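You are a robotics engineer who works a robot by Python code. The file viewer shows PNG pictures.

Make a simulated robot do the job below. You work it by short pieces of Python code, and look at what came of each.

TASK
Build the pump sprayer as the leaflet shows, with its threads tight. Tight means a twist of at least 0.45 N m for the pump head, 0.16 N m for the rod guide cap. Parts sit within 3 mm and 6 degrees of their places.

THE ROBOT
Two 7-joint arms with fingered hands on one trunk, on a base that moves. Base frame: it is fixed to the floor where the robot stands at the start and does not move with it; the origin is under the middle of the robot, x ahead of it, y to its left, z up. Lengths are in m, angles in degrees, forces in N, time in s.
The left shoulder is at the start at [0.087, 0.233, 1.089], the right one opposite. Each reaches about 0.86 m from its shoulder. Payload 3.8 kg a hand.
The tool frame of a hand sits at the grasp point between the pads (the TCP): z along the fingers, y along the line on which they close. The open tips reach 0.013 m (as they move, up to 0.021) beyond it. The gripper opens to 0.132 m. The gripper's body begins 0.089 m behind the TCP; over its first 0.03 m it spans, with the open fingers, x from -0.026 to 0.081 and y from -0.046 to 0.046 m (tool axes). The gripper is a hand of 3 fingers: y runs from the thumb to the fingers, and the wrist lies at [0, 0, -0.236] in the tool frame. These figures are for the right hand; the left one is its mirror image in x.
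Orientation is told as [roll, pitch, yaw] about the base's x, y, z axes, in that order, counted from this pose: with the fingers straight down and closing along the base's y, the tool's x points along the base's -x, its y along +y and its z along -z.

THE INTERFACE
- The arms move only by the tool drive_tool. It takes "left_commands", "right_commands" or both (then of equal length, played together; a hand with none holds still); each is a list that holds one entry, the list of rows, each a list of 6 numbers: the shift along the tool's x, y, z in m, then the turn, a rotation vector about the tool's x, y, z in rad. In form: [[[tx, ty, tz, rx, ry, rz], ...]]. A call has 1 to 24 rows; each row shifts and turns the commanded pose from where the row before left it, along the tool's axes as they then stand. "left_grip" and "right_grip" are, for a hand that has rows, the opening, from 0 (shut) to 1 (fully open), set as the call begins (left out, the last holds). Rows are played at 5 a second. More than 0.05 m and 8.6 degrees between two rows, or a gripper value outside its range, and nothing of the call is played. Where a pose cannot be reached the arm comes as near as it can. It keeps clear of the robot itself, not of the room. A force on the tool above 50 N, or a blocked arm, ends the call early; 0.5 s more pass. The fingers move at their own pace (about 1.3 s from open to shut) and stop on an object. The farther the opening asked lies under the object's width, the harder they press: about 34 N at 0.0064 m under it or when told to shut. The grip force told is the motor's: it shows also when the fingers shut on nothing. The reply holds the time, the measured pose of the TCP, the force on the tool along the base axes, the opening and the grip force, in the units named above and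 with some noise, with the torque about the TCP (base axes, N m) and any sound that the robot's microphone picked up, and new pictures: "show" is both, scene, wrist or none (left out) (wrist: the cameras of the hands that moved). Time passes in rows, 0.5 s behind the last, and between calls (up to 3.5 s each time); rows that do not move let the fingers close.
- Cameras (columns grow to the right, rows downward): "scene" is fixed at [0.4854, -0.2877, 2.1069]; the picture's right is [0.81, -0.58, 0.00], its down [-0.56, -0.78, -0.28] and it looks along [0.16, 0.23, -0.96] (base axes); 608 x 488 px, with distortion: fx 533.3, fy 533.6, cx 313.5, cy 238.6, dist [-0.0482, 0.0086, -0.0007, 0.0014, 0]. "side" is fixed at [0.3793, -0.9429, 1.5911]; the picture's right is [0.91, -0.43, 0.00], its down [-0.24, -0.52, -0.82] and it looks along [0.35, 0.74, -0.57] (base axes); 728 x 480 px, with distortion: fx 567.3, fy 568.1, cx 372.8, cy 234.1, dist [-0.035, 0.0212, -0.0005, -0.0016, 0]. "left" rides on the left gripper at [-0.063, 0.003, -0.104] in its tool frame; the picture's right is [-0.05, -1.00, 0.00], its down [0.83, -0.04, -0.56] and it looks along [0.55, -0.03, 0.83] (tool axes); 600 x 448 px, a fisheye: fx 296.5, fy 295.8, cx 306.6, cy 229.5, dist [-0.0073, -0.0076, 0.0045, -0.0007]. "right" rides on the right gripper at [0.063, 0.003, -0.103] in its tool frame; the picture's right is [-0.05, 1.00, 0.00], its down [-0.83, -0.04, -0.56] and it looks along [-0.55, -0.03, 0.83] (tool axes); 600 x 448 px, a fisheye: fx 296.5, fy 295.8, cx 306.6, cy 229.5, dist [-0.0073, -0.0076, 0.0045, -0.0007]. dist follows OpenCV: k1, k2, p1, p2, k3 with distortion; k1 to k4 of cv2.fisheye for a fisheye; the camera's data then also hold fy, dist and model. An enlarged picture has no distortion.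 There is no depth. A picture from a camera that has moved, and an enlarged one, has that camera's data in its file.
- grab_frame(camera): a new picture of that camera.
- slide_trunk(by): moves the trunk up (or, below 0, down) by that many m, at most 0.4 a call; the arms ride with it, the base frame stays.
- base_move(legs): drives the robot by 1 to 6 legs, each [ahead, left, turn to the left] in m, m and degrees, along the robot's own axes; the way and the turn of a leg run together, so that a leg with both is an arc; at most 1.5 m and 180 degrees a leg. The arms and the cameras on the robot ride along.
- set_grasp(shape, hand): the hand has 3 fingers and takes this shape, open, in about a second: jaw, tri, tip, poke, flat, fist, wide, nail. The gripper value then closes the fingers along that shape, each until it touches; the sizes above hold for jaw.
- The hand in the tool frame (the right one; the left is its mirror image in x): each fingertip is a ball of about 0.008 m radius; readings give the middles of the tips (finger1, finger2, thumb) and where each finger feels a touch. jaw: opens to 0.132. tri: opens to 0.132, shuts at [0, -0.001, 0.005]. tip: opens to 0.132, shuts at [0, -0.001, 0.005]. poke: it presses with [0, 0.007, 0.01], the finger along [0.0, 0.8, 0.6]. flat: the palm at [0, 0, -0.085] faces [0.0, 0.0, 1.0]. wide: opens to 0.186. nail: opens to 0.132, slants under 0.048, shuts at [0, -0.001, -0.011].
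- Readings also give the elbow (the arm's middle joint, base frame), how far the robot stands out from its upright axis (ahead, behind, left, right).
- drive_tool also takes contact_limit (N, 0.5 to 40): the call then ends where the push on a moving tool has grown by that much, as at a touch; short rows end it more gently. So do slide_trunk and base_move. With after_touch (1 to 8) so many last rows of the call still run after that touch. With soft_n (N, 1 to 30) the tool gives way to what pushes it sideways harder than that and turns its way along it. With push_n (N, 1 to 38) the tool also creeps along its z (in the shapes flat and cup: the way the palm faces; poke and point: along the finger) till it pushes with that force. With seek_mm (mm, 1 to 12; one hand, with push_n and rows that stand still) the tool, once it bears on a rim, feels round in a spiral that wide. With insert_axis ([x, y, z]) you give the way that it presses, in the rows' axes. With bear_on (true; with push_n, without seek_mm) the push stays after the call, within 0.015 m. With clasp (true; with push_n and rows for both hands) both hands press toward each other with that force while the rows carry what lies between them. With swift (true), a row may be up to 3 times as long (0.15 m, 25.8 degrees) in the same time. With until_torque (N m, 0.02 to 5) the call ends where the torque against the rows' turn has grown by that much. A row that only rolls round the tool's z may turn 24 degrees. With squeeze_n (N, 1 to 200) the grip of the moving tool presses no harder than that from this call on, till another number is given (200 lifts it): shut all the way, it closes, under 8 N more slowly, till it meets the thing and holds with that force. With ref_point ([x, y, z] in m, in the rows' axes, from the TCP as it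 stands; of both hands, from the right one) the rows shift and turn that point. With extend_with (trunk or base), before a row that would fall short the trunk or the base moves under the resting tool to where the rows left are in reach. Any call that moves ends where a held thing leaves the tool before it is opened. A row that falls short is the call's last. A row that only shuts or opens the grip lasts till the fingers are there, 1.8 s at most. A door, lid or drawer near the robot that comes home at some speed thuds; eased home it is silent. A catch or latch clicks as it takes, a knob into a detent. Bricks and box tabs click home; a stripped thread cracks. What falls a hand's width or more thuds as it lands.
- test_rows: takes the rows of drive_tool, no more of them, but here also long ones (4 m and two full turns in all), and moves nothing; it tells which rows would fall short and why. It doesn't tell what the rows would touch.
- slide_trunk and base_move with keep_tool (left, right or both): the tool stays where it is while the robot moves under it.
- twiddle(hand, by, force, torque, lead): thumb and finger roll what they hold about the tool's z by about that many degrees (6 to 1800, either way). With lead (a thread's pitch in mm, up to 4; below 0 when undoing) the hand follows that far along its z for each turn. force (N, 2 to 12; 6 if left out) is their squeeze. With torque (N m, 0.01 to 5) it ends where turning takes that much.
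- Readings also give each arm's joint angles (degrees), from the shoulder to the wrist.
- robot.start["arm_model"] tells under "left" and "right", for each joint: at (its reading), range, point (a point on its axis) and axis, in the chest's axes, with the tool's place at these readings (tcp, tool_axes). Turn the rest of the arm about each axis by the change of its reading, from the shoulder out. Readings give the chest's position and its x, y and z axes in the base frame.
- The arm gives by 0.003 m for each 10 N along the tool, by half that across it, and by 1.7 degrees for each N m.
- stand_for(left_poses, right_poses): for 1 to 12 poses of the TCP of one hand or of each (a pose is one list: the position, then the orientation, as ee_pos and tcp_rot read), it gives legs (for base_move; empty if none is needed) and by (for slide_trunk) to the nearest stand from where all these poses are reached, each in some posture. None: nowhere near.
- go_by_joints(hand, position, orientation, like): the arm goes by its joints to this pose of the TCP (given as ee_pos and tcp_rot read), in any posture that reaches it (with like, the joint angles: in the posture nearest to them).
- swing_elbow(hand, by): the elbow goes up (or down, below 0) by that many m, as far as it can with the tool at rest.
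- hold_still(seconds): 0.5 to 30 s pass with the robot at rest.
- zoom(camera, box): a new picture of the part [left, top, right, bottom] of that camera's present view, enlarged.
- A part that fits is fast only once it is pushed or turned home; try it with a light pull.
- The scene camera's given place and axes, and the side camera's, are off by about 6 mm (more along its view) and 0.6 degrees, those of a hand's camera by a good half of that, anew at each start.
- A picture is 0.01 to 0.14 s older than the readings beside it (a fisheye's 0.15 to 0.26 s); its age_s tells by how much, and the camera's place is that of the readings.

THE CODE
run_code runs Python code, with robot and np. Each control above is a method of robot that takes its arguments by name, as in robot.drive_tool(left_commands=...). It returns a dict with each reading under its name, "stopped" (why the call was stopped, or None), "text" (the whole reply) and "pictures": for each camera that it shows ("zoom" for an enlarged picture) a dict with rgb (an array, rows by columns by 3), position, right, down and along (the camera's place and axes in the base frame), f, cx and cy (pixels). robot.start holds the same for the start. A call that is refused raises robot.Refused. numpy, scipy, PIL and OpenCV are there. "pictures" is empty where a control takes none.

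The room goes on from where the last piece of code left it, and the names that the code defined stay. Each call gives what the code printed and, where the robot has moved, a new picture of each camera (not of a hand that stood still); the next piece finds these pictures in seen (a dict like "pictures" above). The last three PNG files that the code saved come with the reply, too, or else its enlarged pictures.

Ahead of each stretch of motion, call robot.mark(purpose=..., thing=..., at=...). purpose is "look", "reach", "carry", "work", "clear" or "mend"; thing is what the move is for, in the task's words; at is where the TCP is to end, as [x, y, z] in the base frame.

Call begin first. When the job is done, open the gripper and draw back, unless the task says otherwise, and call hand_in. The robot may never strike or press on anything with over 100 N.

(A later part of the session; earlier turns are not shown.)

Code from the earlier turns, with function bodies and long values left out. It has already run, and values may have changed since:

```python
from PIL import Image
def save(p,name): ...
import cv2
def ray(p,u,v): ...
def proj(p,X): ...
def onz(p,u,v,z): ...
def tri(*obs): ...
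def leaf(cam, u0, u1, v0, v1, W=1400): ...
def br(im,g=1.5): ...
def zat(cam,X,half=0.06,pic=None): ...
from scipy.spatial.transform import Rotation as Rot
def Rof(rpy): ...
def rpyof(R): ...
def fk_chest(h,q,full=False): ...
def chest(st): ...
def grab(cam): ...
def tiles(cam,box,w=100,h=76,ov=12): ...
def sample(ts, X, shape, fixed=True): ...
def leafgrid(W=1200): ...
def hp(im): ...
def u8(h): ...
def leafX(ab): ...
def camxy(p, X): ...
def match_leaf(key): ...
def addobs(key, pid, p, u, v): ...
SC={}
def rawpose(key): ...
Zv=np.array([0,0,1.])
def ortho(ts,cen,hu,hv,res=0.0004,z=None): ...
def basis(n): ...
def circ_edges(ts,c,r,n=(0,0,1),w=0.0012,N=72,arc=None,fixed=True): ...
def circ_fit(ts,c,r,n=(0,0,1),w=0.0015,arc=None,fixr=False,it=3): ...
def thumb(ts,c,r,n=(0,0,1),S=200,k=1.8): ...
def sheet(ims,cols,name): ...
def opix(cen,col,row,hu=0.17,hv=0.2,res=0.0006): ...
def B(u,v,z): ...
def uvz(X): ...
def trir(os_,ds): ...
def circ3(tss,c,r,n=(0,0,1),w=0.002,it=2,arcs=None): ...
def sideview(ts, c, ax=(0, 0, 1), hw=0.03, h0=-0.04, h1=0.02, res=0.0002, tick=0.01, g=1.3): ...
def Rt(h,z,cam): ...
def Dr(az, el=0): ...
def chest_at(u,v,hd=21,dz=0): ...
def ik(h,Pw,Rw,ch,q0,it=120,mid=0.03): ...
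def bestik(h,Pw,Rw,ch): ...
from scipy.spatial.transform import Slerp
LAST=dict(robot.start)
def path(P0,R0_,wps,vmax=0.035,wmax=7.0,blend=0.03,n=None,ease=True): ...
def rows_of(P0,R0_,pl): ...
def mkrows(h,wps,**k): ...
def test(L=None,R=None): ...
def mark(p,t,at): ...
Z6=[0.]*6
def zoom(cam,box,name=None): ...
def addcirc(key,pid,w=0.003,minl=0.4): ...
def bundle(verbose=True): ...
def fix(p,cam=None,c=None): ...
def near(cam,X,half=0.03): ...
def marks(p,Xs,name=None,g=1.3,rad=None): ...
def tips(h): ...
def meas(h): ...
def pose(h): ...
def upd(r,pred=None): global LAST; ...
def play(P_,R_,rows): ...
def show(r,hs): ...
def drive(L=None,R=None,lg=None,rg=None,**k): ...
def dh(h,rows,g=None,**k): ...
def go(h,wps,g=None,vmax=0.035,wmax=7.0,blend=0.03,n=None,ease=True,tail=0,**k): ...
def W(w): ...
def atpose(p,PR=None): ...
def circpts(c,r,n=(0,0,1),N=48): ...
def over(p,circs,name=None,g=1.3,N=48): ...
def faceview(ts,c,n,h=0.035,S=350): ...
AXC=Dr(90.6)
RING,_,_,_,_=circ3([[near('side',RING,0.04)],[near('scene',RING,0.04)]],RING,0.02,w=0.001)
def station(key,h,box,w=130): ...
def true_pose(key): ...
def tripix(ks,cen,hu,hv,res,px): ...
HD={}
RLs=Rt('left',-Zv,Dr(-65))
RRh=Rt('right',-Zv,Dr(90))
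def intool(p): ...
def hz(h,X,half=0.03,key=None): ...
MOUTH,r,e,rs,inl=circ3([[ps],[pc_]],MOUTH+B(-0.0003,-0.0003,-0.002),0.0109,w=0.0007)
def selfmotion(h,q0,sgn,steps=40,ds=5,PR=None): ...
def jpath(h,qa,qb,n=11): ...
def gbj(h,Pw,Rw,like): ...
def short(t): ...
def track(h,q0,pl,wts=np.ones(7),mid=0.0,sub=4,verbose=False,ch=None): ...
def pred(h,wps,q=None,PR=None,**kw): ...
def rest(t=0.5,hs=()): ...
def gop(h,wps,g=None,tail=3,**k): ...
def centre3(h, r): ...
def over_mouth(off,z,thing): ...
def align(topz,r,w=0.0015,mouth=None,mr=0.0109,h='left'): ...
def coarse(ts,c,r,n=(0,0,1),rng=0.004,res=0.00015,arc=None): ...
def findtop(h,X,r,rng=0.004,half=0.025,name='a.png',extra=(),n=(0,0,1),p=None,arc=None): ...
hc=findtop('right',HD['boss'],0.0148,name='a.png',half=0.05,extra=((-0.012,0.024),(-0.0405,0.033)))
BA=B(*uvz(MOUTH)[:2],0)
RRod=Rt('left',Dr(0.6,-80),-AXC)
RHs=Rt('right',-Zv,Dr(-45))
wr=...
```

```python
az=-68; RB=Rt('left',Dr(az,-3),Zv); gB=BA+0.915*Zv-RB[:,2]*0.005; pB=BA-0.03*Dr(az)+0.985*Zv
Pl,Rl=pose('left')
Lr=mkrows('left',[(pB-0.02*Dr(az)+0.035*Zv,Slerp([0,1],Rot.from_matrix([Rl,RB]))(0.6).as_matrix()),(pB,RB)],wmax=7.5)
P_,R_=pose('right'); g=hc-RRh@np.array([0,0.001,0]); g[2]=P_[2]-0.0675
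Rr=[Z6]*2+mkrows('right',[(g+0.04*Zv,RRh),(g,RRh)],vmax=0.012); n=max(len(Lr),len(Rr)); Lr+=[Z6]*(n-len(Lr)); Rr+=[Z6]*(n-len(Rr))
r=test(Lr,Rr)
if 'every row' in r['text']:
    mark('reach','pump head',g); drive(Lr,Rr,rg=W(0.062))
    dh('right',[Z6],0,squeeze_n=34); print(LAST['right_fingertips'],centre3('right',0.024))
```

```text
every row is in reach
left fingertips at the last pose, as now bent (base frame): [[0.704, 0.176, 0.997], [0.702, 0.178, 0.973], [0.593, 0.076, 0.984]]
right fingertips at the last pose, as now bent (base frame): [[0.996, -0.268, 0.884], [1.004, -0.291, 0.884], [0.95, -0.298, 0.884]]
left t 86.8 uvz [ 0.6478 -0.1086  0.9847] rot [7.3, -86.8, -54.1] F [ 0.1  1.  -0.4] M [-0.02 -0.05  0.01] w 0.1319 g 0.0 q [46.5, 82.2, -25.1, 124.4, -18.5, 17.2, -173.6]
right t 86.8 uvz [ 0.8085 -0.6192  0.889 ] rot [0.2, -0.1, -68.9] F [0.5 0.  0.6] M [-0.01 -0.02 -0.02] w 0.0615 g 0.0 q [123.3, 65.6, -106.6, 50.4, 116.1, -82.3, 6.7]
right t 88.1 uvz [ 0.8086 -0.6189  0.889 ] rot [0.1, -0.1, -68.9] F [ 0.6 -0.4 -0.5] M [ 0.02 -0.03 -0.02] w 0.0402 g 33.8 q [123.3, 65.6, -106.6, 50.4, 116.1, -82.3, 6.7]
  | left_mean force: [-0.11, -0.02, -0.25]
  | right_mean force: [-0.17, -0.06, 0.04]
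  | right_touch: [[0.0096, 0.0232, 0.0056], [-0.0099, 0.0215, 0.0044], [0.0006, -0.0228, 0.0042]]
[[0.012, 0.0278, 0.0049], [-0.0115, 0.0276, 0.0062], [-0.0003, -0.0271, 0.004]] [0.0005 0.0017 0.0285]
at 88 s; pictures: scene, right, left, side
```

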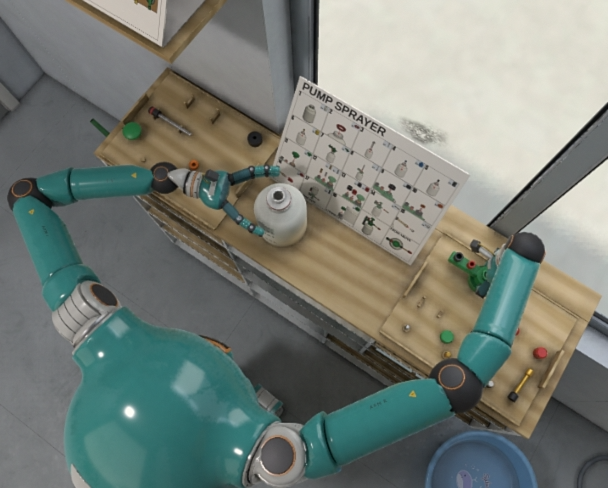

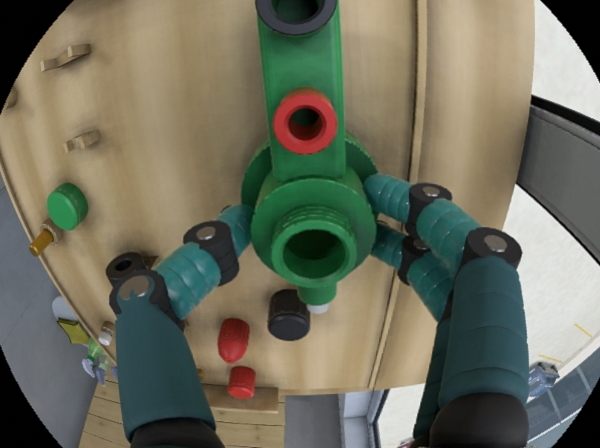

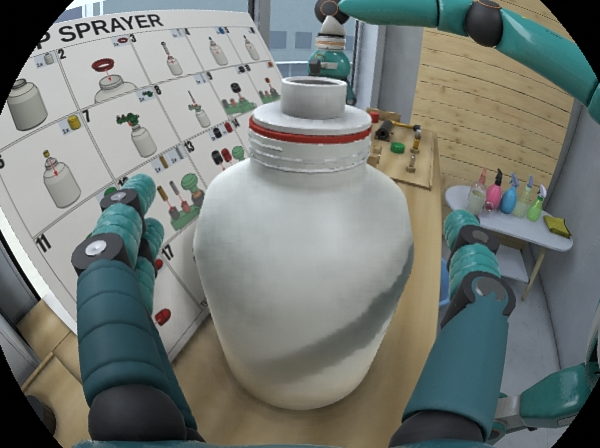

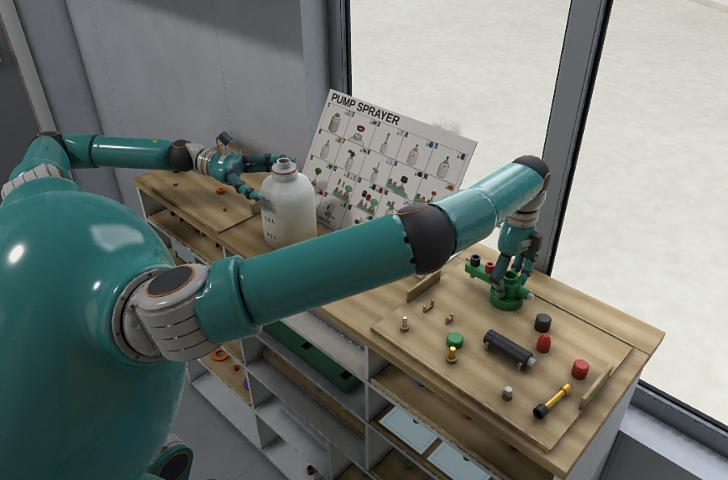

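```python
P_,R_=pose('right'); offh=np.array([0.0003,0.0015,0])
RHs=Rt('right',-Zv,Dr(-38))
hv=BA-RHs@offh; hv[2]=1.10
wr=[(P_+0.045*Zv,R_,0.025),(B(0.765,-0.585,1.0),Rt('right',-Zv,Dr(110))),(B(0.69,-0.44,1.07),Rt('right',-Zv,Dr(180))),(B(0.66,-0.28,1.105),Rt('right',-Zv,Dr(255))),(hv,RHs)]
pl=path(P_,R_,wr,wmax=8.3); rows=rows_of(P_,R_,pl); print(len(rows)); 
rows+=mkrows('right',[(P_-0.026*Zv,None)],vmax=0.01)[:0]
dn=rows_of(hv,RHs,path(hv,RHs,[(hv-0.026*Zv,RHs)],vmax=0.012))+[Z6]*3
allr=rows+dn; print(len(allr)); A,Bq=allr[:18],allr[18:]
pred('right',wr)
r=test(None,rows_of(P_,R_,pl[1::2]+[pl[-1],(hv-0.04*Zv,RHs)]))
```

```text
31
38
    [ 123.   65. -104.   49.  115.  -85.    6.] 0.0 [ 0.51 -0.63  1.15]
    [ 132.   74.  -88.   72.  108. -100.  -13.] 0.0 [ 0.47 -0.65  1.2 ]
    [ 133.   70.  -76.   85.  110. -107.  -41.] 0.0 [ 0.48 -0.63  1.21]
    [ 135.   57.  -69.   83.  111. -110.  -76.] 0.0 [ 0.52 -0.57  1.22]
    [ 137.   40.  -65.   73.  109. -112. -117.] 0.0 [ 0.54 -0.48  1.22]
    [ 140.   23.  -63.   55.  103. -113. -164.] 0.0 [ 0.53 -0.38  1.22]
    [ 140.   23.  -63.   55.  103. -113. -164.] 0.0 [ 0.53 -0.38  1.22]
every row is in reach
right fingertips at the last pose, as now bent (base frame): [[0.668, 0.08, 1.055], [0.645, 0.087, 1.055], [0.673, 0.137, 1.056]]
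at 88 s; pictures: scene, side
```

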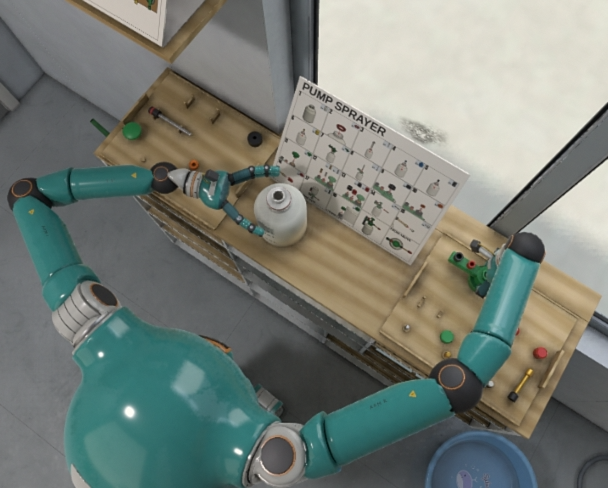

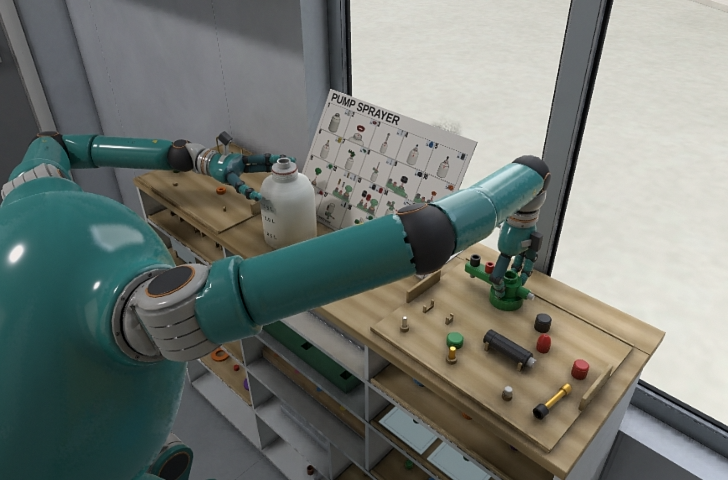

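```python
pl=path(P_,R_,wr,wmax=12.0); rows=rows_of(P_,R_,pl); print(len(rows))
mark('carry','pump head',hv-0.026*Zv)
r=dh('right',rows,swift=True)
if not r['stopped']:
    gop('right',[(hv-0.024*Zv,RHs)],vmax=0.01)
    station('left11','left',[0,0,260,330]); match_leaf('left11'); bundle(False); print(SC['left11']*1e3)
    pl=hz('left',MOUTH,0.05,'left11'); pr=hz('right',MOUTH,0.07)
    Image.fromarray(sideview([pl],MOUTH,hw=0.045,h0=-0.035,h1=0.035,res=0.00012,tick=0.005)).save('a.png'); save(pr,'b.png')
    save(near('scene',MOUTH,0.05),'c.png')
```

```text
23
right t 93.2 uvz [ 0.6594 -0.1356  1.0998] rot [-0.1, 0.1, 162.8] F [-0.   0.8 -0.4] M [0.04 0.   0.  ] w 0.0394 g 33.7 q [145.1, 24.8, -74.9, 55.5, 112.7, -106.7, -165.2]
  | right_touch: [[0.0099, 0.0244, 0.0056], [-0.0098, 0.0218, 0.0052], [0.0019, -0.0221, 0.0041]]
right t 94.7 uvz [ 0.6594 -0.1351  1.0764] rot [-0.2, 0.1, 162.7] F [ 0.   0.  -0.9] M [0.04 0.05 0.  ] w 0.0394 g 34.1 q [142.6, 25.9, -74.8, 59.9, 111.6, -104.3, -162.9]
  | left_mean force: [-0.03, 0.01, 0.08]
  | right_mean force: [0.43, 0.54, -1.11]
  | right_touch: [[0.0098, 0.0237, 0.0044], [-0.0101, 0.0219, 0.0045], [0.0009, -0.0222, 0.0041]]
left11 507 92 [0.1409 0.2002]
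[-0.2304 -0.3174  0.6552 -0.6435 -0.1444  1.1116]
at 95 s; pictures: scene, right, side, a.png, b.png, c.png
```

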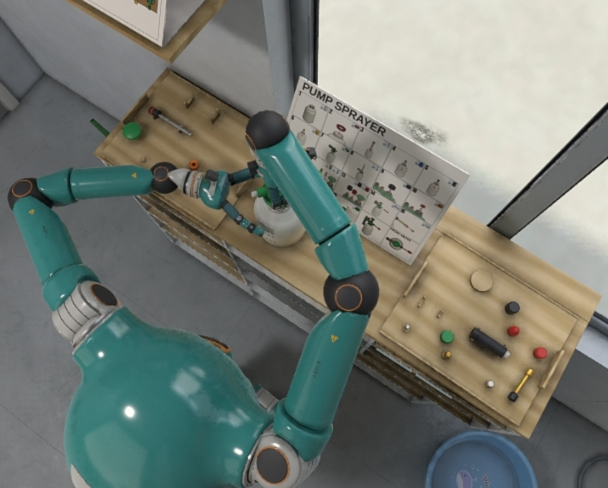

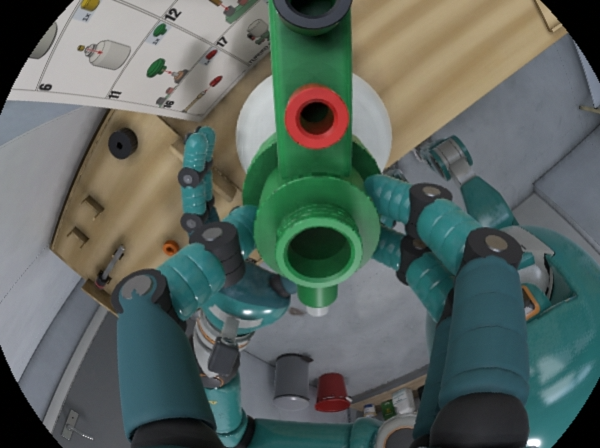

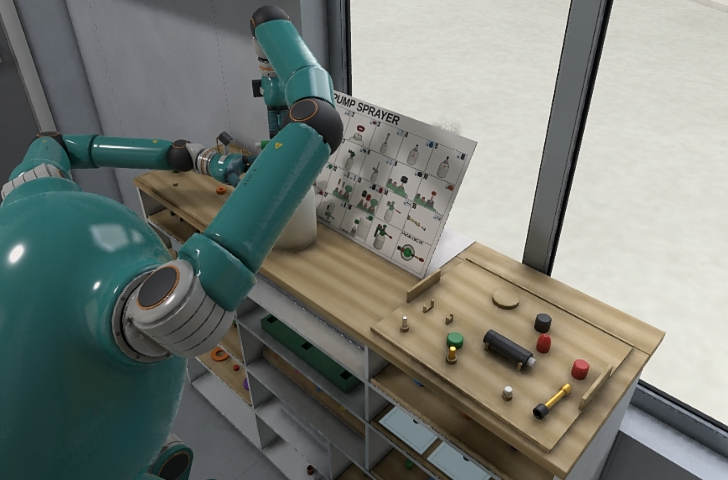

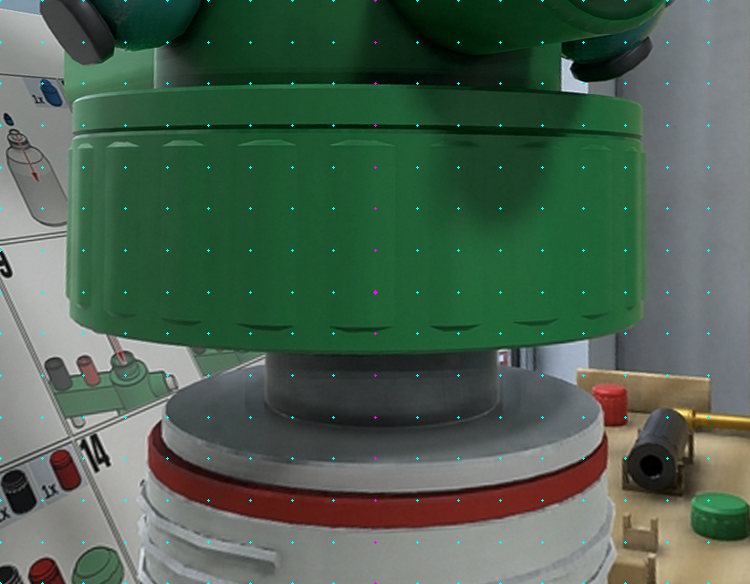

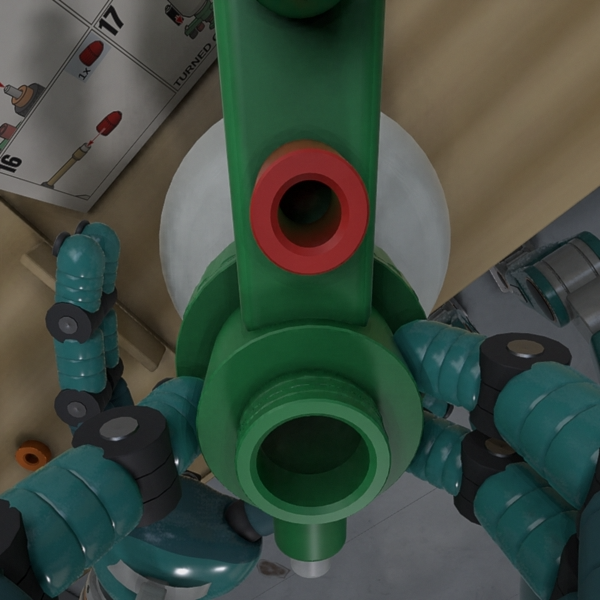

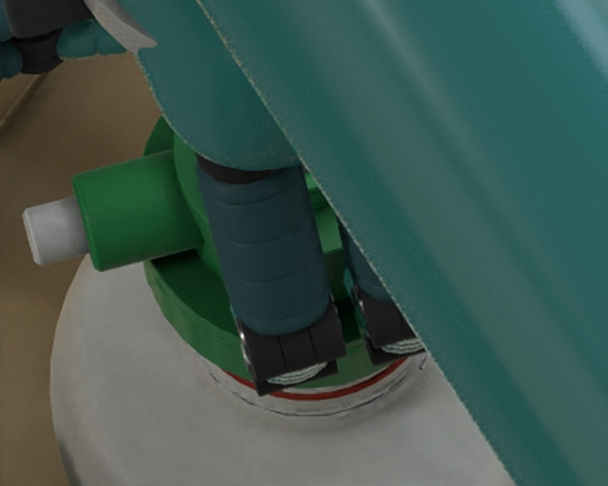

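```python
station('right6','right',[40,0,290,130]); match_leaf('right6'); bundle(False); print(SC['right6']*1e3)
Pt,Rtt=true_pose('right6'); P_,R_=pose('right'); print(uvz(Pt),uvz(P_))
pr=hz('right',P_,0.06,'right6')
b0=Pt+Rtt@np.array([0.0003,0.0015,-0.0205])
cb=findtop('right',b0,0.015,p=pr,name=None); print('boss in tool',Rtt.T@(cb-Pt))
cb2=findtop('right',b0-0.012*Zv,0.024,p=pr,name=None,arc=None); print('body in tool',Rtt.T@(cb2-Pt))
cr=findtop('right',b0+Rtt@[0.046,0,-0.002],0.0085,p=pr,name=None); print('red in tool',Rtt.T@(cr-Pt))
a=over(pr,[(cb,0.015),(cb2,0.024),(cr,0.0085),(cb-0.0405*Zv,0.0335)])
pcs=near('scene',MOUTH,0.05); sk=cb-0.063*Zv
b=over(pcs,[(sk,0.0338),(cb-0.038*Zv,0.0335),(RING,0.027)],N=72)
c=over(hz('left',MOUTH,0.05,'left11'),[(sk,0.0338),(cb-0.038*Zv,0.0335),(RING,0.027),(MOUTH-0.012*Zv,0.014)],N=72)
Image.fromarray(a).save('a.png');Image.fromarray(b).save('b.png');Image.fromarray(c).save('c.png'); print(uvz(RING),uvz(MOUTH))
```

```text
right6 284 41 [0.0895 0.0768]
[-0.8152 -0.0716 -0.0884 -0.7664 -1.0935  0.2263]
[ 0.66   -0.1344  1.0765] [ 0.6594 -0.1351  1.0764]
fit [ 0.6596 -0.1369  1.097 ] r 15.26 inl 0.60 shift [ 0.3 -1.1  0. ] tool [ 0.0013  0.0013 -0.0206]
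boss in tool [ 0.0012  0.0022 -0.0205]
fit [ 0.6597 -0.1368  1.085 ] r 24.24 inl 0.56 shift [ 0.4 -0.9  0. ] tool [ 0.0012  0.0011 -0.0086]
body in tool [ 0.0012  0.002  -0.0085]
fit [ 0.6962 -0.1674  1.099 ] r 8.49 inl 0.81 shift [ 0.8 -3.1  0. ] tool [ 0.0489  0.0025 -0.0225]
red in tool [ 0.0488  0.0034 -0.0225]
[ 0.6591 -0.1368  1.0212] [ 0.659  -0.1366  1.0365]
at 95 s; pictures: a.png, b.png, c.png
```

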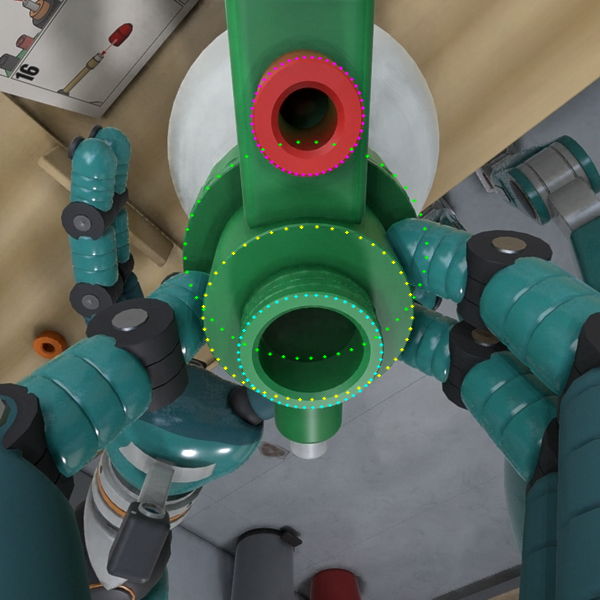

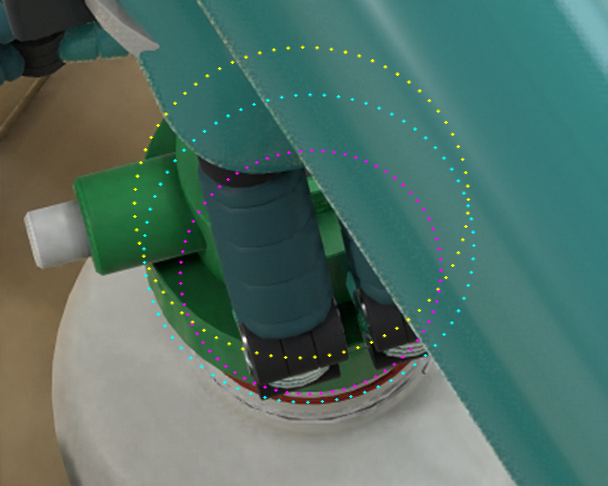

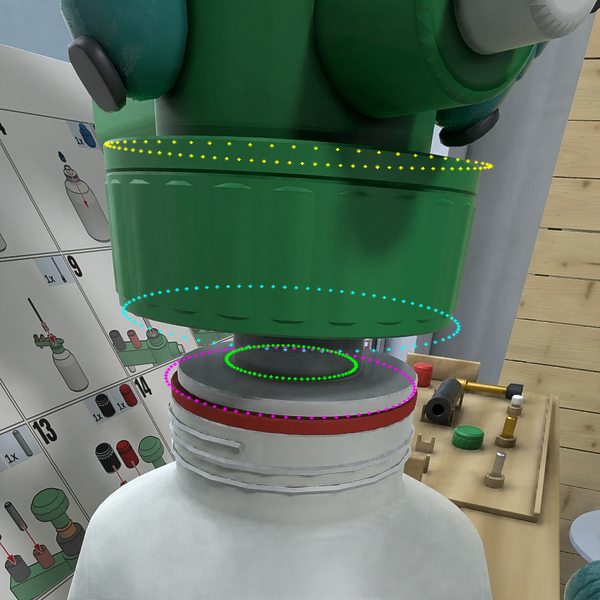

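```python
def circ_depth(p,X,r,rng=0.003,n=(0,0,1),arc=None):
    c=coarse([p],np.array(X),r,n,rng,arc=arc); o=fix(p)['position']
    for k in range(3):
        c,rf,inl=circ_fit([p],c,r,n,w=0.0007 if k==0 else 0.0004,it=2,arc=arc); c=o+(c-o)*r/rf
    return c,inl
ims=[];Q={}
for nme,X,r in (('boss',cb+Rtt@[0.0019,0,-0.0025],0.01503),('red',cr+Rtt@[0.0005,0,-0.0025],0.00858),('blk',cr+Rtt@[0.035,0.001,-0.0025],0.01002)):
    p=hz('right',X,0.022,'right6'); c,inl=circ_depth(p,X,r); Q[nme]=c; print(nme,Rtt.T@(c-Pt),uvz(c),inl); ims.append(over(p,[(c,r)]))
sheet(ims,3,'a.png')
pl=hz('left',MOUTH,0.045,'left11'); save(pl,'b.png')
```

```text
boss [ 0.002   0.0022 -0.0216] [ 0.6602 -0.1375  1.0981] 0.6805555555555556
red [ 0.0486  0.0035 -0.0223] [ 0.696  -0.1673  1.0988] 0.8333333333333334
code12:22: RuntimeWarning: divide by zero encountered in divide
  j=g.argmax(1); s=g.max(1); d=rr[j]-r; wt=np.sqrt(np.minimum(s/np.median(s),1.5))*((j>8)&(j<48))
code12:22: RuntimeWarning: invalid value encountered in divide
  j=g.argmax(1); s=g.max(1); d=rr[j]-r; wt=np.sqrt(np.minimum(s/np.median(s),1.5))*((j>8)&(j<48))
Traceback (most recent call last):
  File "code87", line 9, in <module>
    p=hz('right',X,0.022,'right6'); c,inl=circ_depth(p,X,r); Q[nme]=c; print(nme,Rtt.T@(c-Pt),uvz(c),inl); ims.append(over(p,[(c,r)]))
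                                          ~~~~~~~~~~^^^^^^^
  File "code87", line 5, in circ_depth
    c,rf,inl=circ_fit([p],c,r,n,w=0.0007 if k==0 else 0.0004,it=2,arc=arc); c=o+(c-o)*r/rf
             ~~~~~~~~^^^^^^^^^^^^^^^^^^^^^^^^^^^^^^^^^^^^^^^^^^^^^^^^^^^^^
  File "code12", line 24, in circ_fit
    x=least_squares(f,[0,0,0],loss='cauchy',x_scale=1e-4).x
      ~~~~~~~~~~~~~^^^^^^^^^^^^^^^^^^^^^^^^^^^^^^^^^^^^^^
ValueError: Residuals are not finite in the initial point.
at 95 s; pictures: 558_zoom.png, 560_zoom.png, 562_zoom.png
```

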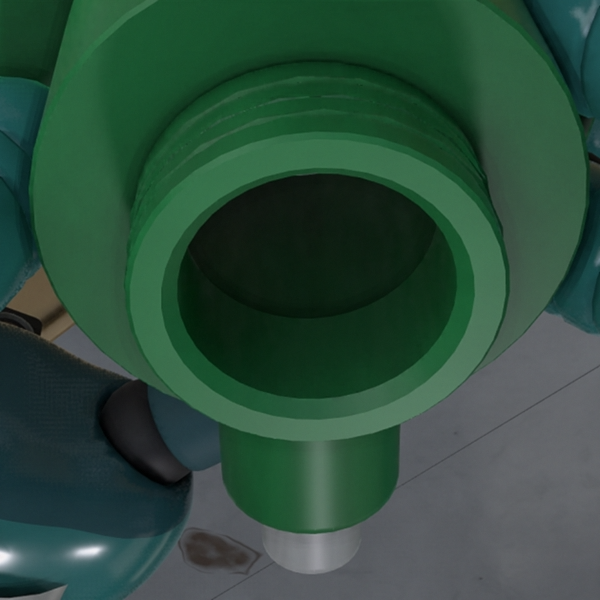

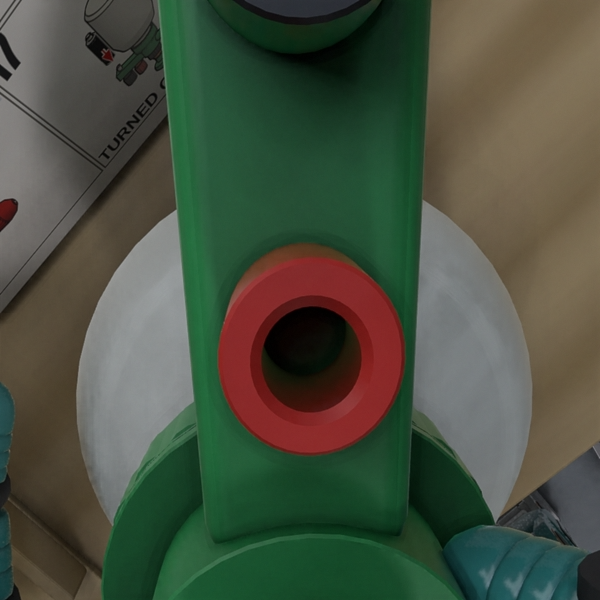

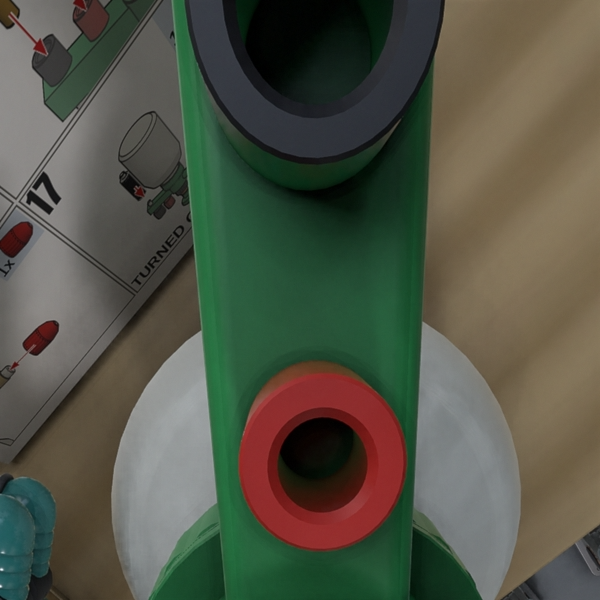

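```python
P_,R_=pose('right'); d=-0.0028*Dr(22)+0.0008*Dr(-68)
mark('carry','pump head',P_+d-0.02*Zv)
r=go('right',[(P_+d-0.004*Zv,None),(P_+d-0.027*Zv,None)],vmax=0.0035,blend=0,ease=False,contact_limit=4)
rest(0.5,['right'])
pl=hz('left',MOUTH-0.015*Zv,0.05,'left11')
Image.fromarray(sideview([pl],MOUTH,hw=0.045,h0=-0.055,h1=0.015,res=0.00012,tick=0.005)).save('a.png')
```

```text
STOPPED: stopped in row 8 (right hand): the force on the tool changed by as much as was asked; the commanded pose now lies on the row's line, as far along as the tool got
right t 96.9 uvz [ 0.6564 -0.137   1.0564] rot [0.0, 0.2, 162.7] F [-0.5  0.2  1.7] M [-0.13  0.04 -0.02] w 0.0395 g 33.6 q [140.4, 27.0, -74.7, 64.3, 110.6, -102.5, -160.7]
  | right_touch: [[0.0098, 0.0229, 0.005], [-0.0103, 0.0225, 0.0057], [0.0008, -0.0218, 0.0034]]
  | stopped in row 8 (right hand): the force on the tool changed by as much as was asked; the commanded pose now lies on the row's line, as far along as the tool got
right t 97.4 uvz [ 0.6564 -0.1371  1.0565] rot [0.0, 0.2, 162.7] F [0.  0.1 1.4] M [-0.09  0.05  0.02] w 0.0395 g 33.9 q [140.4, 27.0, -74.7, 64.3, 110.6, -102.5, -160.7]
  | left_mean force: [0.28, -0.4, -0.12]
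  | right_mean force: [-0.04, -0.02, 0.58]
  | right_touch: [[0.0101, 0.023, 0.0054], [-0.0101, 0.0215, 0.0055], [0.0009, -0.0221, 0.0045]]
at 97 s; pictures: scene, right, side, a.png
```

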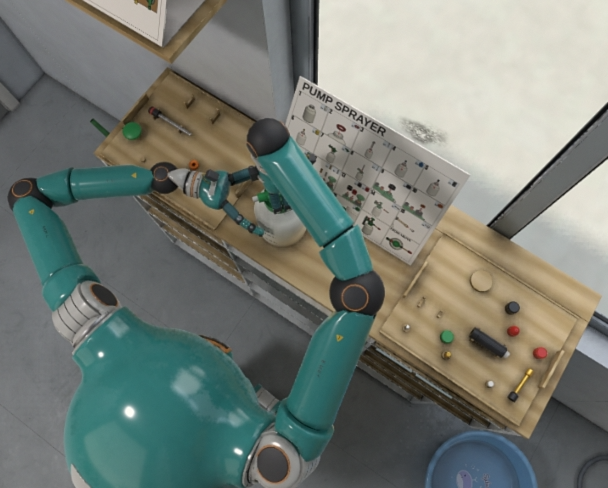

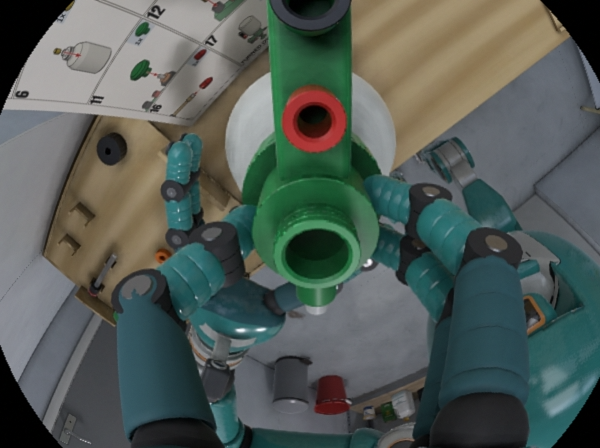

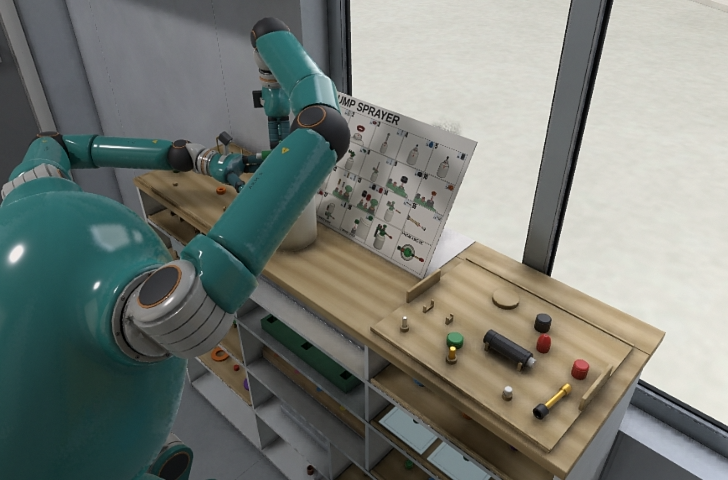

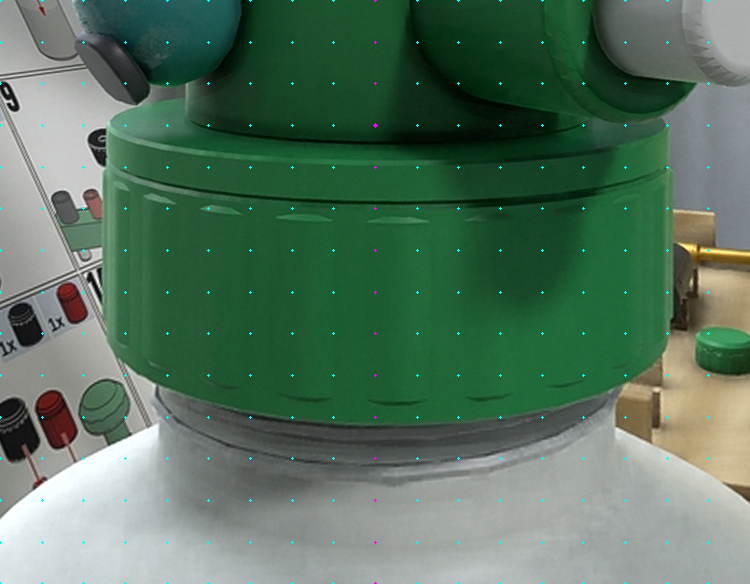

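```python
BA2=BA-0.0015*Dr(22)
Pt,Rtt=true_pose('left11'); P_,R_=pose('left'); print(uvz(Pt),uvz(P_))
want=BA2+0.915*Zv-RB@np.array([0,0.0,0.004]); g=P_+(want-Pt)
mark('reach','bottle',g)
gop('left',[(g-0.006*RB[:,2]+0.02*Zv,RB),(g,RB)],vmax=0.02,blend=0.01,tail=0)
dh('left',[Z6],0,squeeze_n=30); print(LAST['left_fingertips'])
show({'text':''},['right'])
```

```text
[ 0.6495 -0.1089  0.9842] [ 0.648  -0.1087  0.9845]
left t 98.8 uvz [ 0.6551 -0.133   0.9155] rot [-0.4, -86.9, -46.5] F [-0.3  0.6 -0.4] M [0.04 0.   0.03] w 0.1319 g 0.0 q [43.3, 68.1, -27.3, 119.5, -39.6, 18.8, -165.7]
  | right_touch: [[0.0092, 0.0235, 0.0048], [-0.0102, 0.0218, 0.0046], [0.001, -0.0228, 0.0042]]
left t 100.3 uvz [ 0.6554 -0.1329  0.9158] rot [-1.9, -86.9, -45.0] F [ 1.   1.  -0.3] M [-0.05  0.06 -0.06] w 0.1149 g 30.2 q [43.4, 68.2, -27.3, 119.5, -39.4, 18.9, -165.6]
  | left_mean force: [0.47, 0.53, -0.1]
  | left_touch: [[-0.0109, 0.0601, 0.0035], [0.0119, 0.0602, 0.0051], [0.0001, -0.06, 0.0057]]
  | right_mean force: [-0.53, -0.28, 0.4]
  | right_touch: [[0.0104, 0.023, 0.0046], [-0.0098, 0.0209, 0.005], [0.0013, -0.0215, 0.0045]]
[[-0.0124, 0.0656, 0.0065], [0.0122, 0.0643, 0.0056], [-0.0007, -0.0644, 0.0051]]
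right t 100.3 uvz [ 0.6567 -0.1373  1.0565] rot [0.1, 0.1, 162.9] F [-0.7 -0.4  0.1] M [-0.06  0.07  0.06] w 0.0395 g 34.2 q [140.2, 27.0, -74.7, 64.4, 110.6, -102.4, -160.8]
  |
at 100 s; pictures: scene, left, side
```

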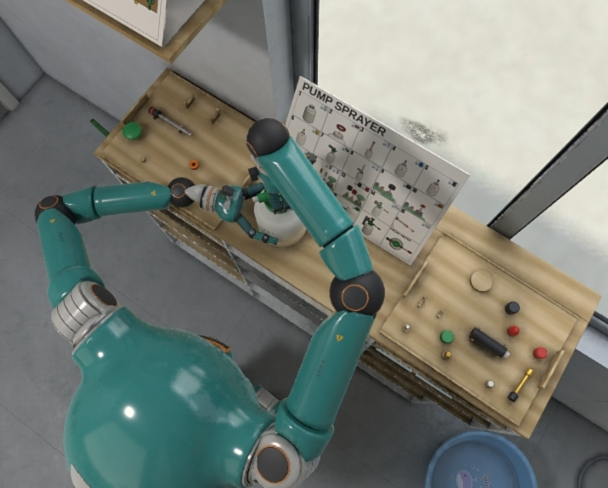

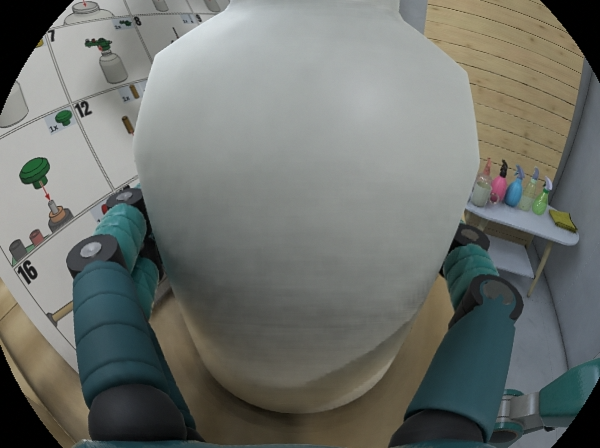

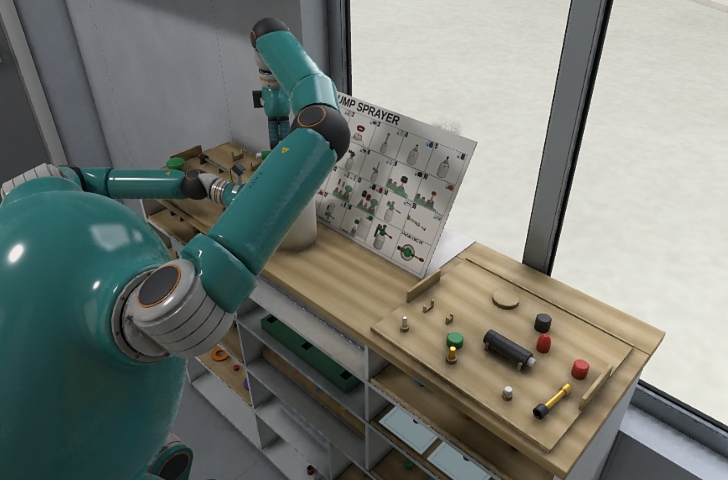

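```python
P_,R_=pose('right'); X=P_+R_@np.array([0.0015,0.0015,-0.0216]); p=hz('right',X,0.022); c,inl=circ_depth(p,X,0.01503); ax=R_.T@(c-P_); print(ax,inl,centre3('right',0.024))
ax=np.array([0.5*(ax[0]+0.001),0.5*(ax[1]+0.0015),0])
def turn(h,deg,n,ax,**k):
    rows=[[0,0,0,0,0,float(np.radians(deg/n))]]*n
    return dh(h,rows,ref_point=[float(a) for a in ax],**k)
mark('work','pump head',P_-0.003*Zv)
try: r=turn('right',160,12,ax,push_n=5,until_torque=0.25)
except robot.Refused as e:
    print(e); r=turn('right',160,19,ax,push_n=5,until_torque=0.25)
show({'text':''},['left'])
```

```text
[ 0.0001  0.0017 -0.0202] 0.9861111111111112 [0.0014 0.0009 0.0289]
right t 103.3 uvz [ 0.6578 -0.1402  1.0536] rot [0.2, 0.2, 2.9] F [ 1.4 -1.6  5. ] M [ 0.04 -0.01  0.07] w 0.0397 g 34.2 q [143.4, 28.7, -81.8, 65.6, 116.4, -98.0, -2.5]
  | left_touch: [[-0.0113, 0.0604, 0.0039], [0.0123, 0.0604, 0.0049], [-0.0004, -0.0602, 0.0061]]
  | right_touch: [[0.0106, 0.0237, 0.0052], [-0.01, 0.0224, 0.0034], [0.0006, -0.0222, 0.0038]]
left t 103.3 uvz [ 0.6552 -0.1329  0.9158] rot [-1.4, -86.8, -45.4] F [-0.6  1.7  0.5] M [-0.01  0.01 -0.08] w 0.1141 g 30.2 q [43.3, 68.2, -27.3, 119.5, -39.4, 19.0, -165.7]
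  |
at 103 s; pictures: scene, right, side, 573_zoom.png
```

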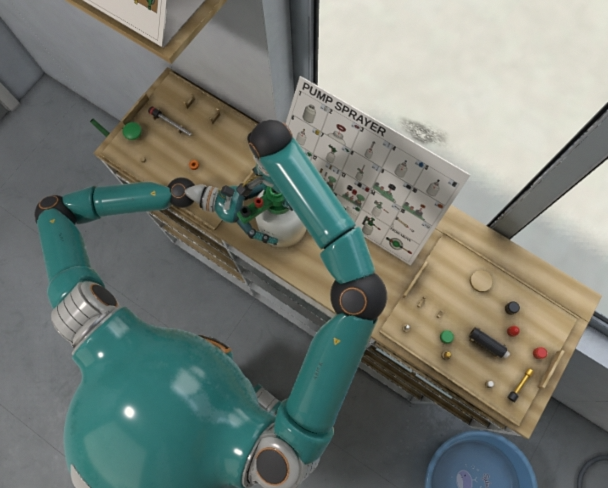

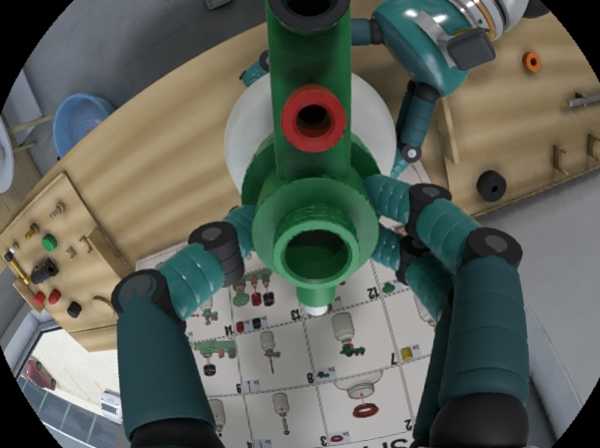

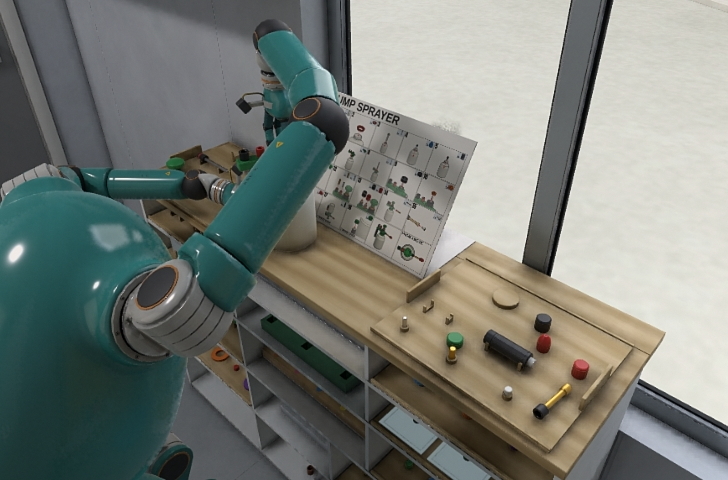

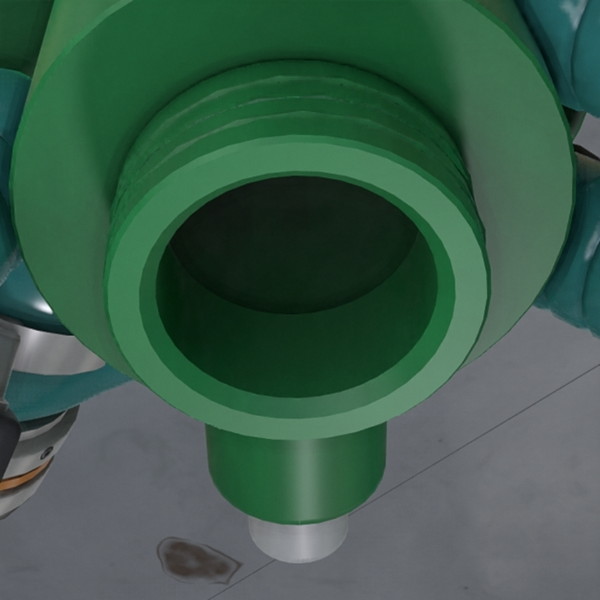

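```python
r=turn('right',168,17,ax,push_n=5,until_torque=0.25)
show({'text':''},['left'])
```

```text
right t 107.2 uvz [ 0.6568 -0.1373  1.0523] rot [0.1, 0.0, -164.8] F [-2.8 -1.7  3.1] M [-0.08  0.01  0.1 ] w 0.0395 g 34.6 q [151.0, 28.0, -95.9, 65.1, 127.8, -91.2, 161.1]
  | left_touch: [[-0.0111, 0.0603, 0.004], [0.012, 0.0598, 0.0047], [-0.0001, -0.0587, 0.0067]]
  | right_touch: [[0.0106, 0.0231, 0.0053], [-0.0097, 0.0209, 0.0041], [0.001, -0.0223, 0.0038]]
left t 107.2 uvz [ 0.6551 -0.1331  0.9157] rot [-5.5, -86.8, -41.6] F [1.4 1.9 0.5] M [-0.06  0.15 -0.05] w 0.1141 g 30.1 q [43.4, 68.2, -27.3, 119.4, -39.3, 19.0, -165.5]
  |
at 107 s; pictures: scene, right, left, side
```

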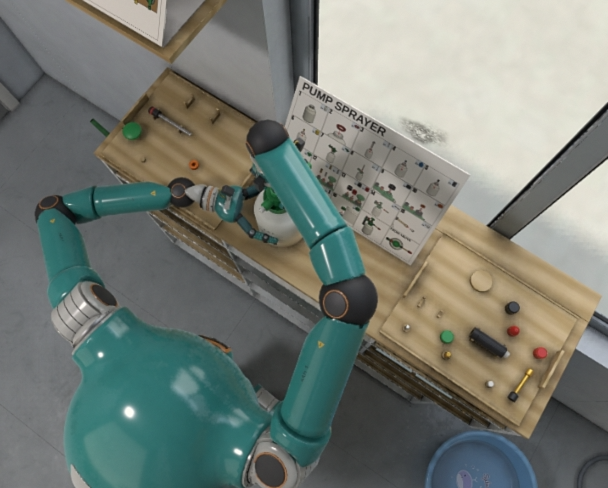

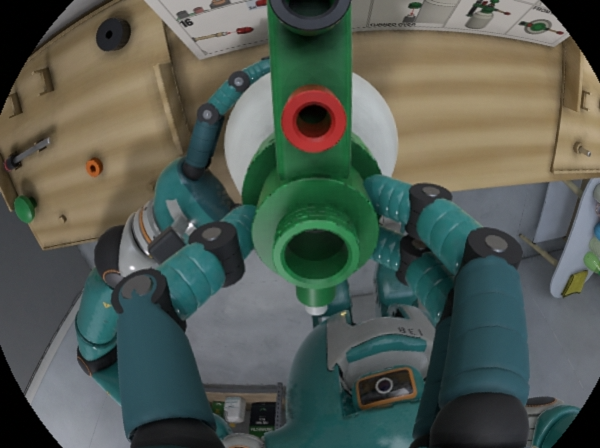

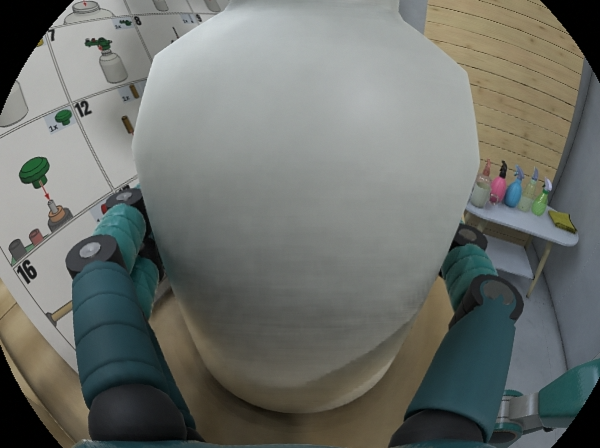

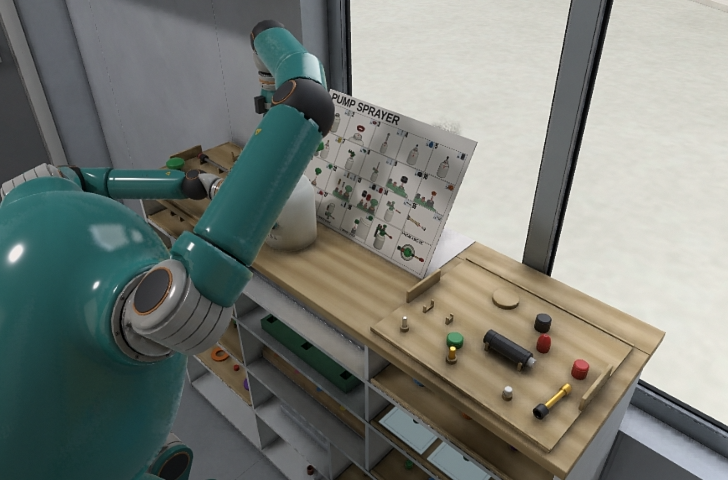

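```python
P_,R_=pose('right'); mark('work','pump head',P_)
dh('right',[Z6],W(0.060))
a=float(np.radians(-22.5))
rows=[[0,0,-0.012,0,0,0],[0,0,-0.02,0,0,0],[0,0,-0.014,0,0,0]]+[[0,0,0,0,0,a]]*8+[[-0.0006,-0.003,0.012,0,0,0],[0,0,0.014,0,0,0],[0,0,0.012,0,0,0],[0,0,0.007,0,0,0]]
r=dh('right',rows)
if not r['stopped']:
    dh('right',[Z6],0,squeeze_n=34); print(centre3('right',0.024))
    P_,R_=pose('right'); X=P_+R_@np.array([0,0.0015,-0.020]); p=hz('right',X,0.022); c,inl=circ_depth(p,X,0.01503); ax=R_.T@(c-P_); print(ax,inl)
```

```text
right t 109.7 uvz [ 0.6565 -0.1374  1.0523] rot [0.0, -0.1, -164.8] F [0.9 0.4 0.8] M [-0.01 -0.01  0.01] w 0.0589 g 0.0 q [151.0, 28.2, -95.9, 65.4, 127.9, -91.1, 161.3]
  | left_mean force: [0.29, 0.66, -0.06]
  | left_touch: [[-0.0113, 0.0597, 0.0039], [0.0127, 0.0602, 0.0053], [0.0004, -0.0599, 0.0063]]
  | right_mean force: [-0.16, -0.69, 0.09]
right t 113.2 uvz [ 0.6573 -0.1405  1.0523] rot [-0.1, 0.1, 15.2] F [-0.8 -0.   0.2] M [-0.02 -0.02  0.01] w 0.0595 g 0.1 q [138.7, 27.5, -72.9, 65.9, 109.0, -102.9, -12.2]
  | left_touch: [[-0.0113, 0.0603, 0.0043], [0.0117, 0.0598, 0.0051], [-0.0007, -0.0601, 0.0061]]
right t 114.5 uvz [ 0.6575 -0.1407  1.0516] rot [0.0, 0.2, 15.2] F [ 0.  -0.2  0.1] M [ 0.06 -0.02  0.05] w 0.0404 g 34.1 q [138.6, 27.5, -72.9, 66.0, 109.0, -102.9, -12.2]
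  | left_mean force: [0.1, 0.16, -0.26]
  | left_touch: [[-0.0112, 0.0595, 0.0042], [0.0117, 0.0594, 0.005], [0.0003, -0.0599, 0.0059]]
  | right_mean force: [0.29, -0.15, 0.02]
  | right_touch: [[0.0102, 0.0241, 0.0046], [-0.0097, 0.0238, 0.0049], [0.0012, -0.0225, 0.0035]]
[0.0019 0.0016 0.0287]
[-0.0018  0.0005 -0.0206] 0.9722222222222222
at 114 s; pictures: scene, right, left, side, 582_zoom.png
```

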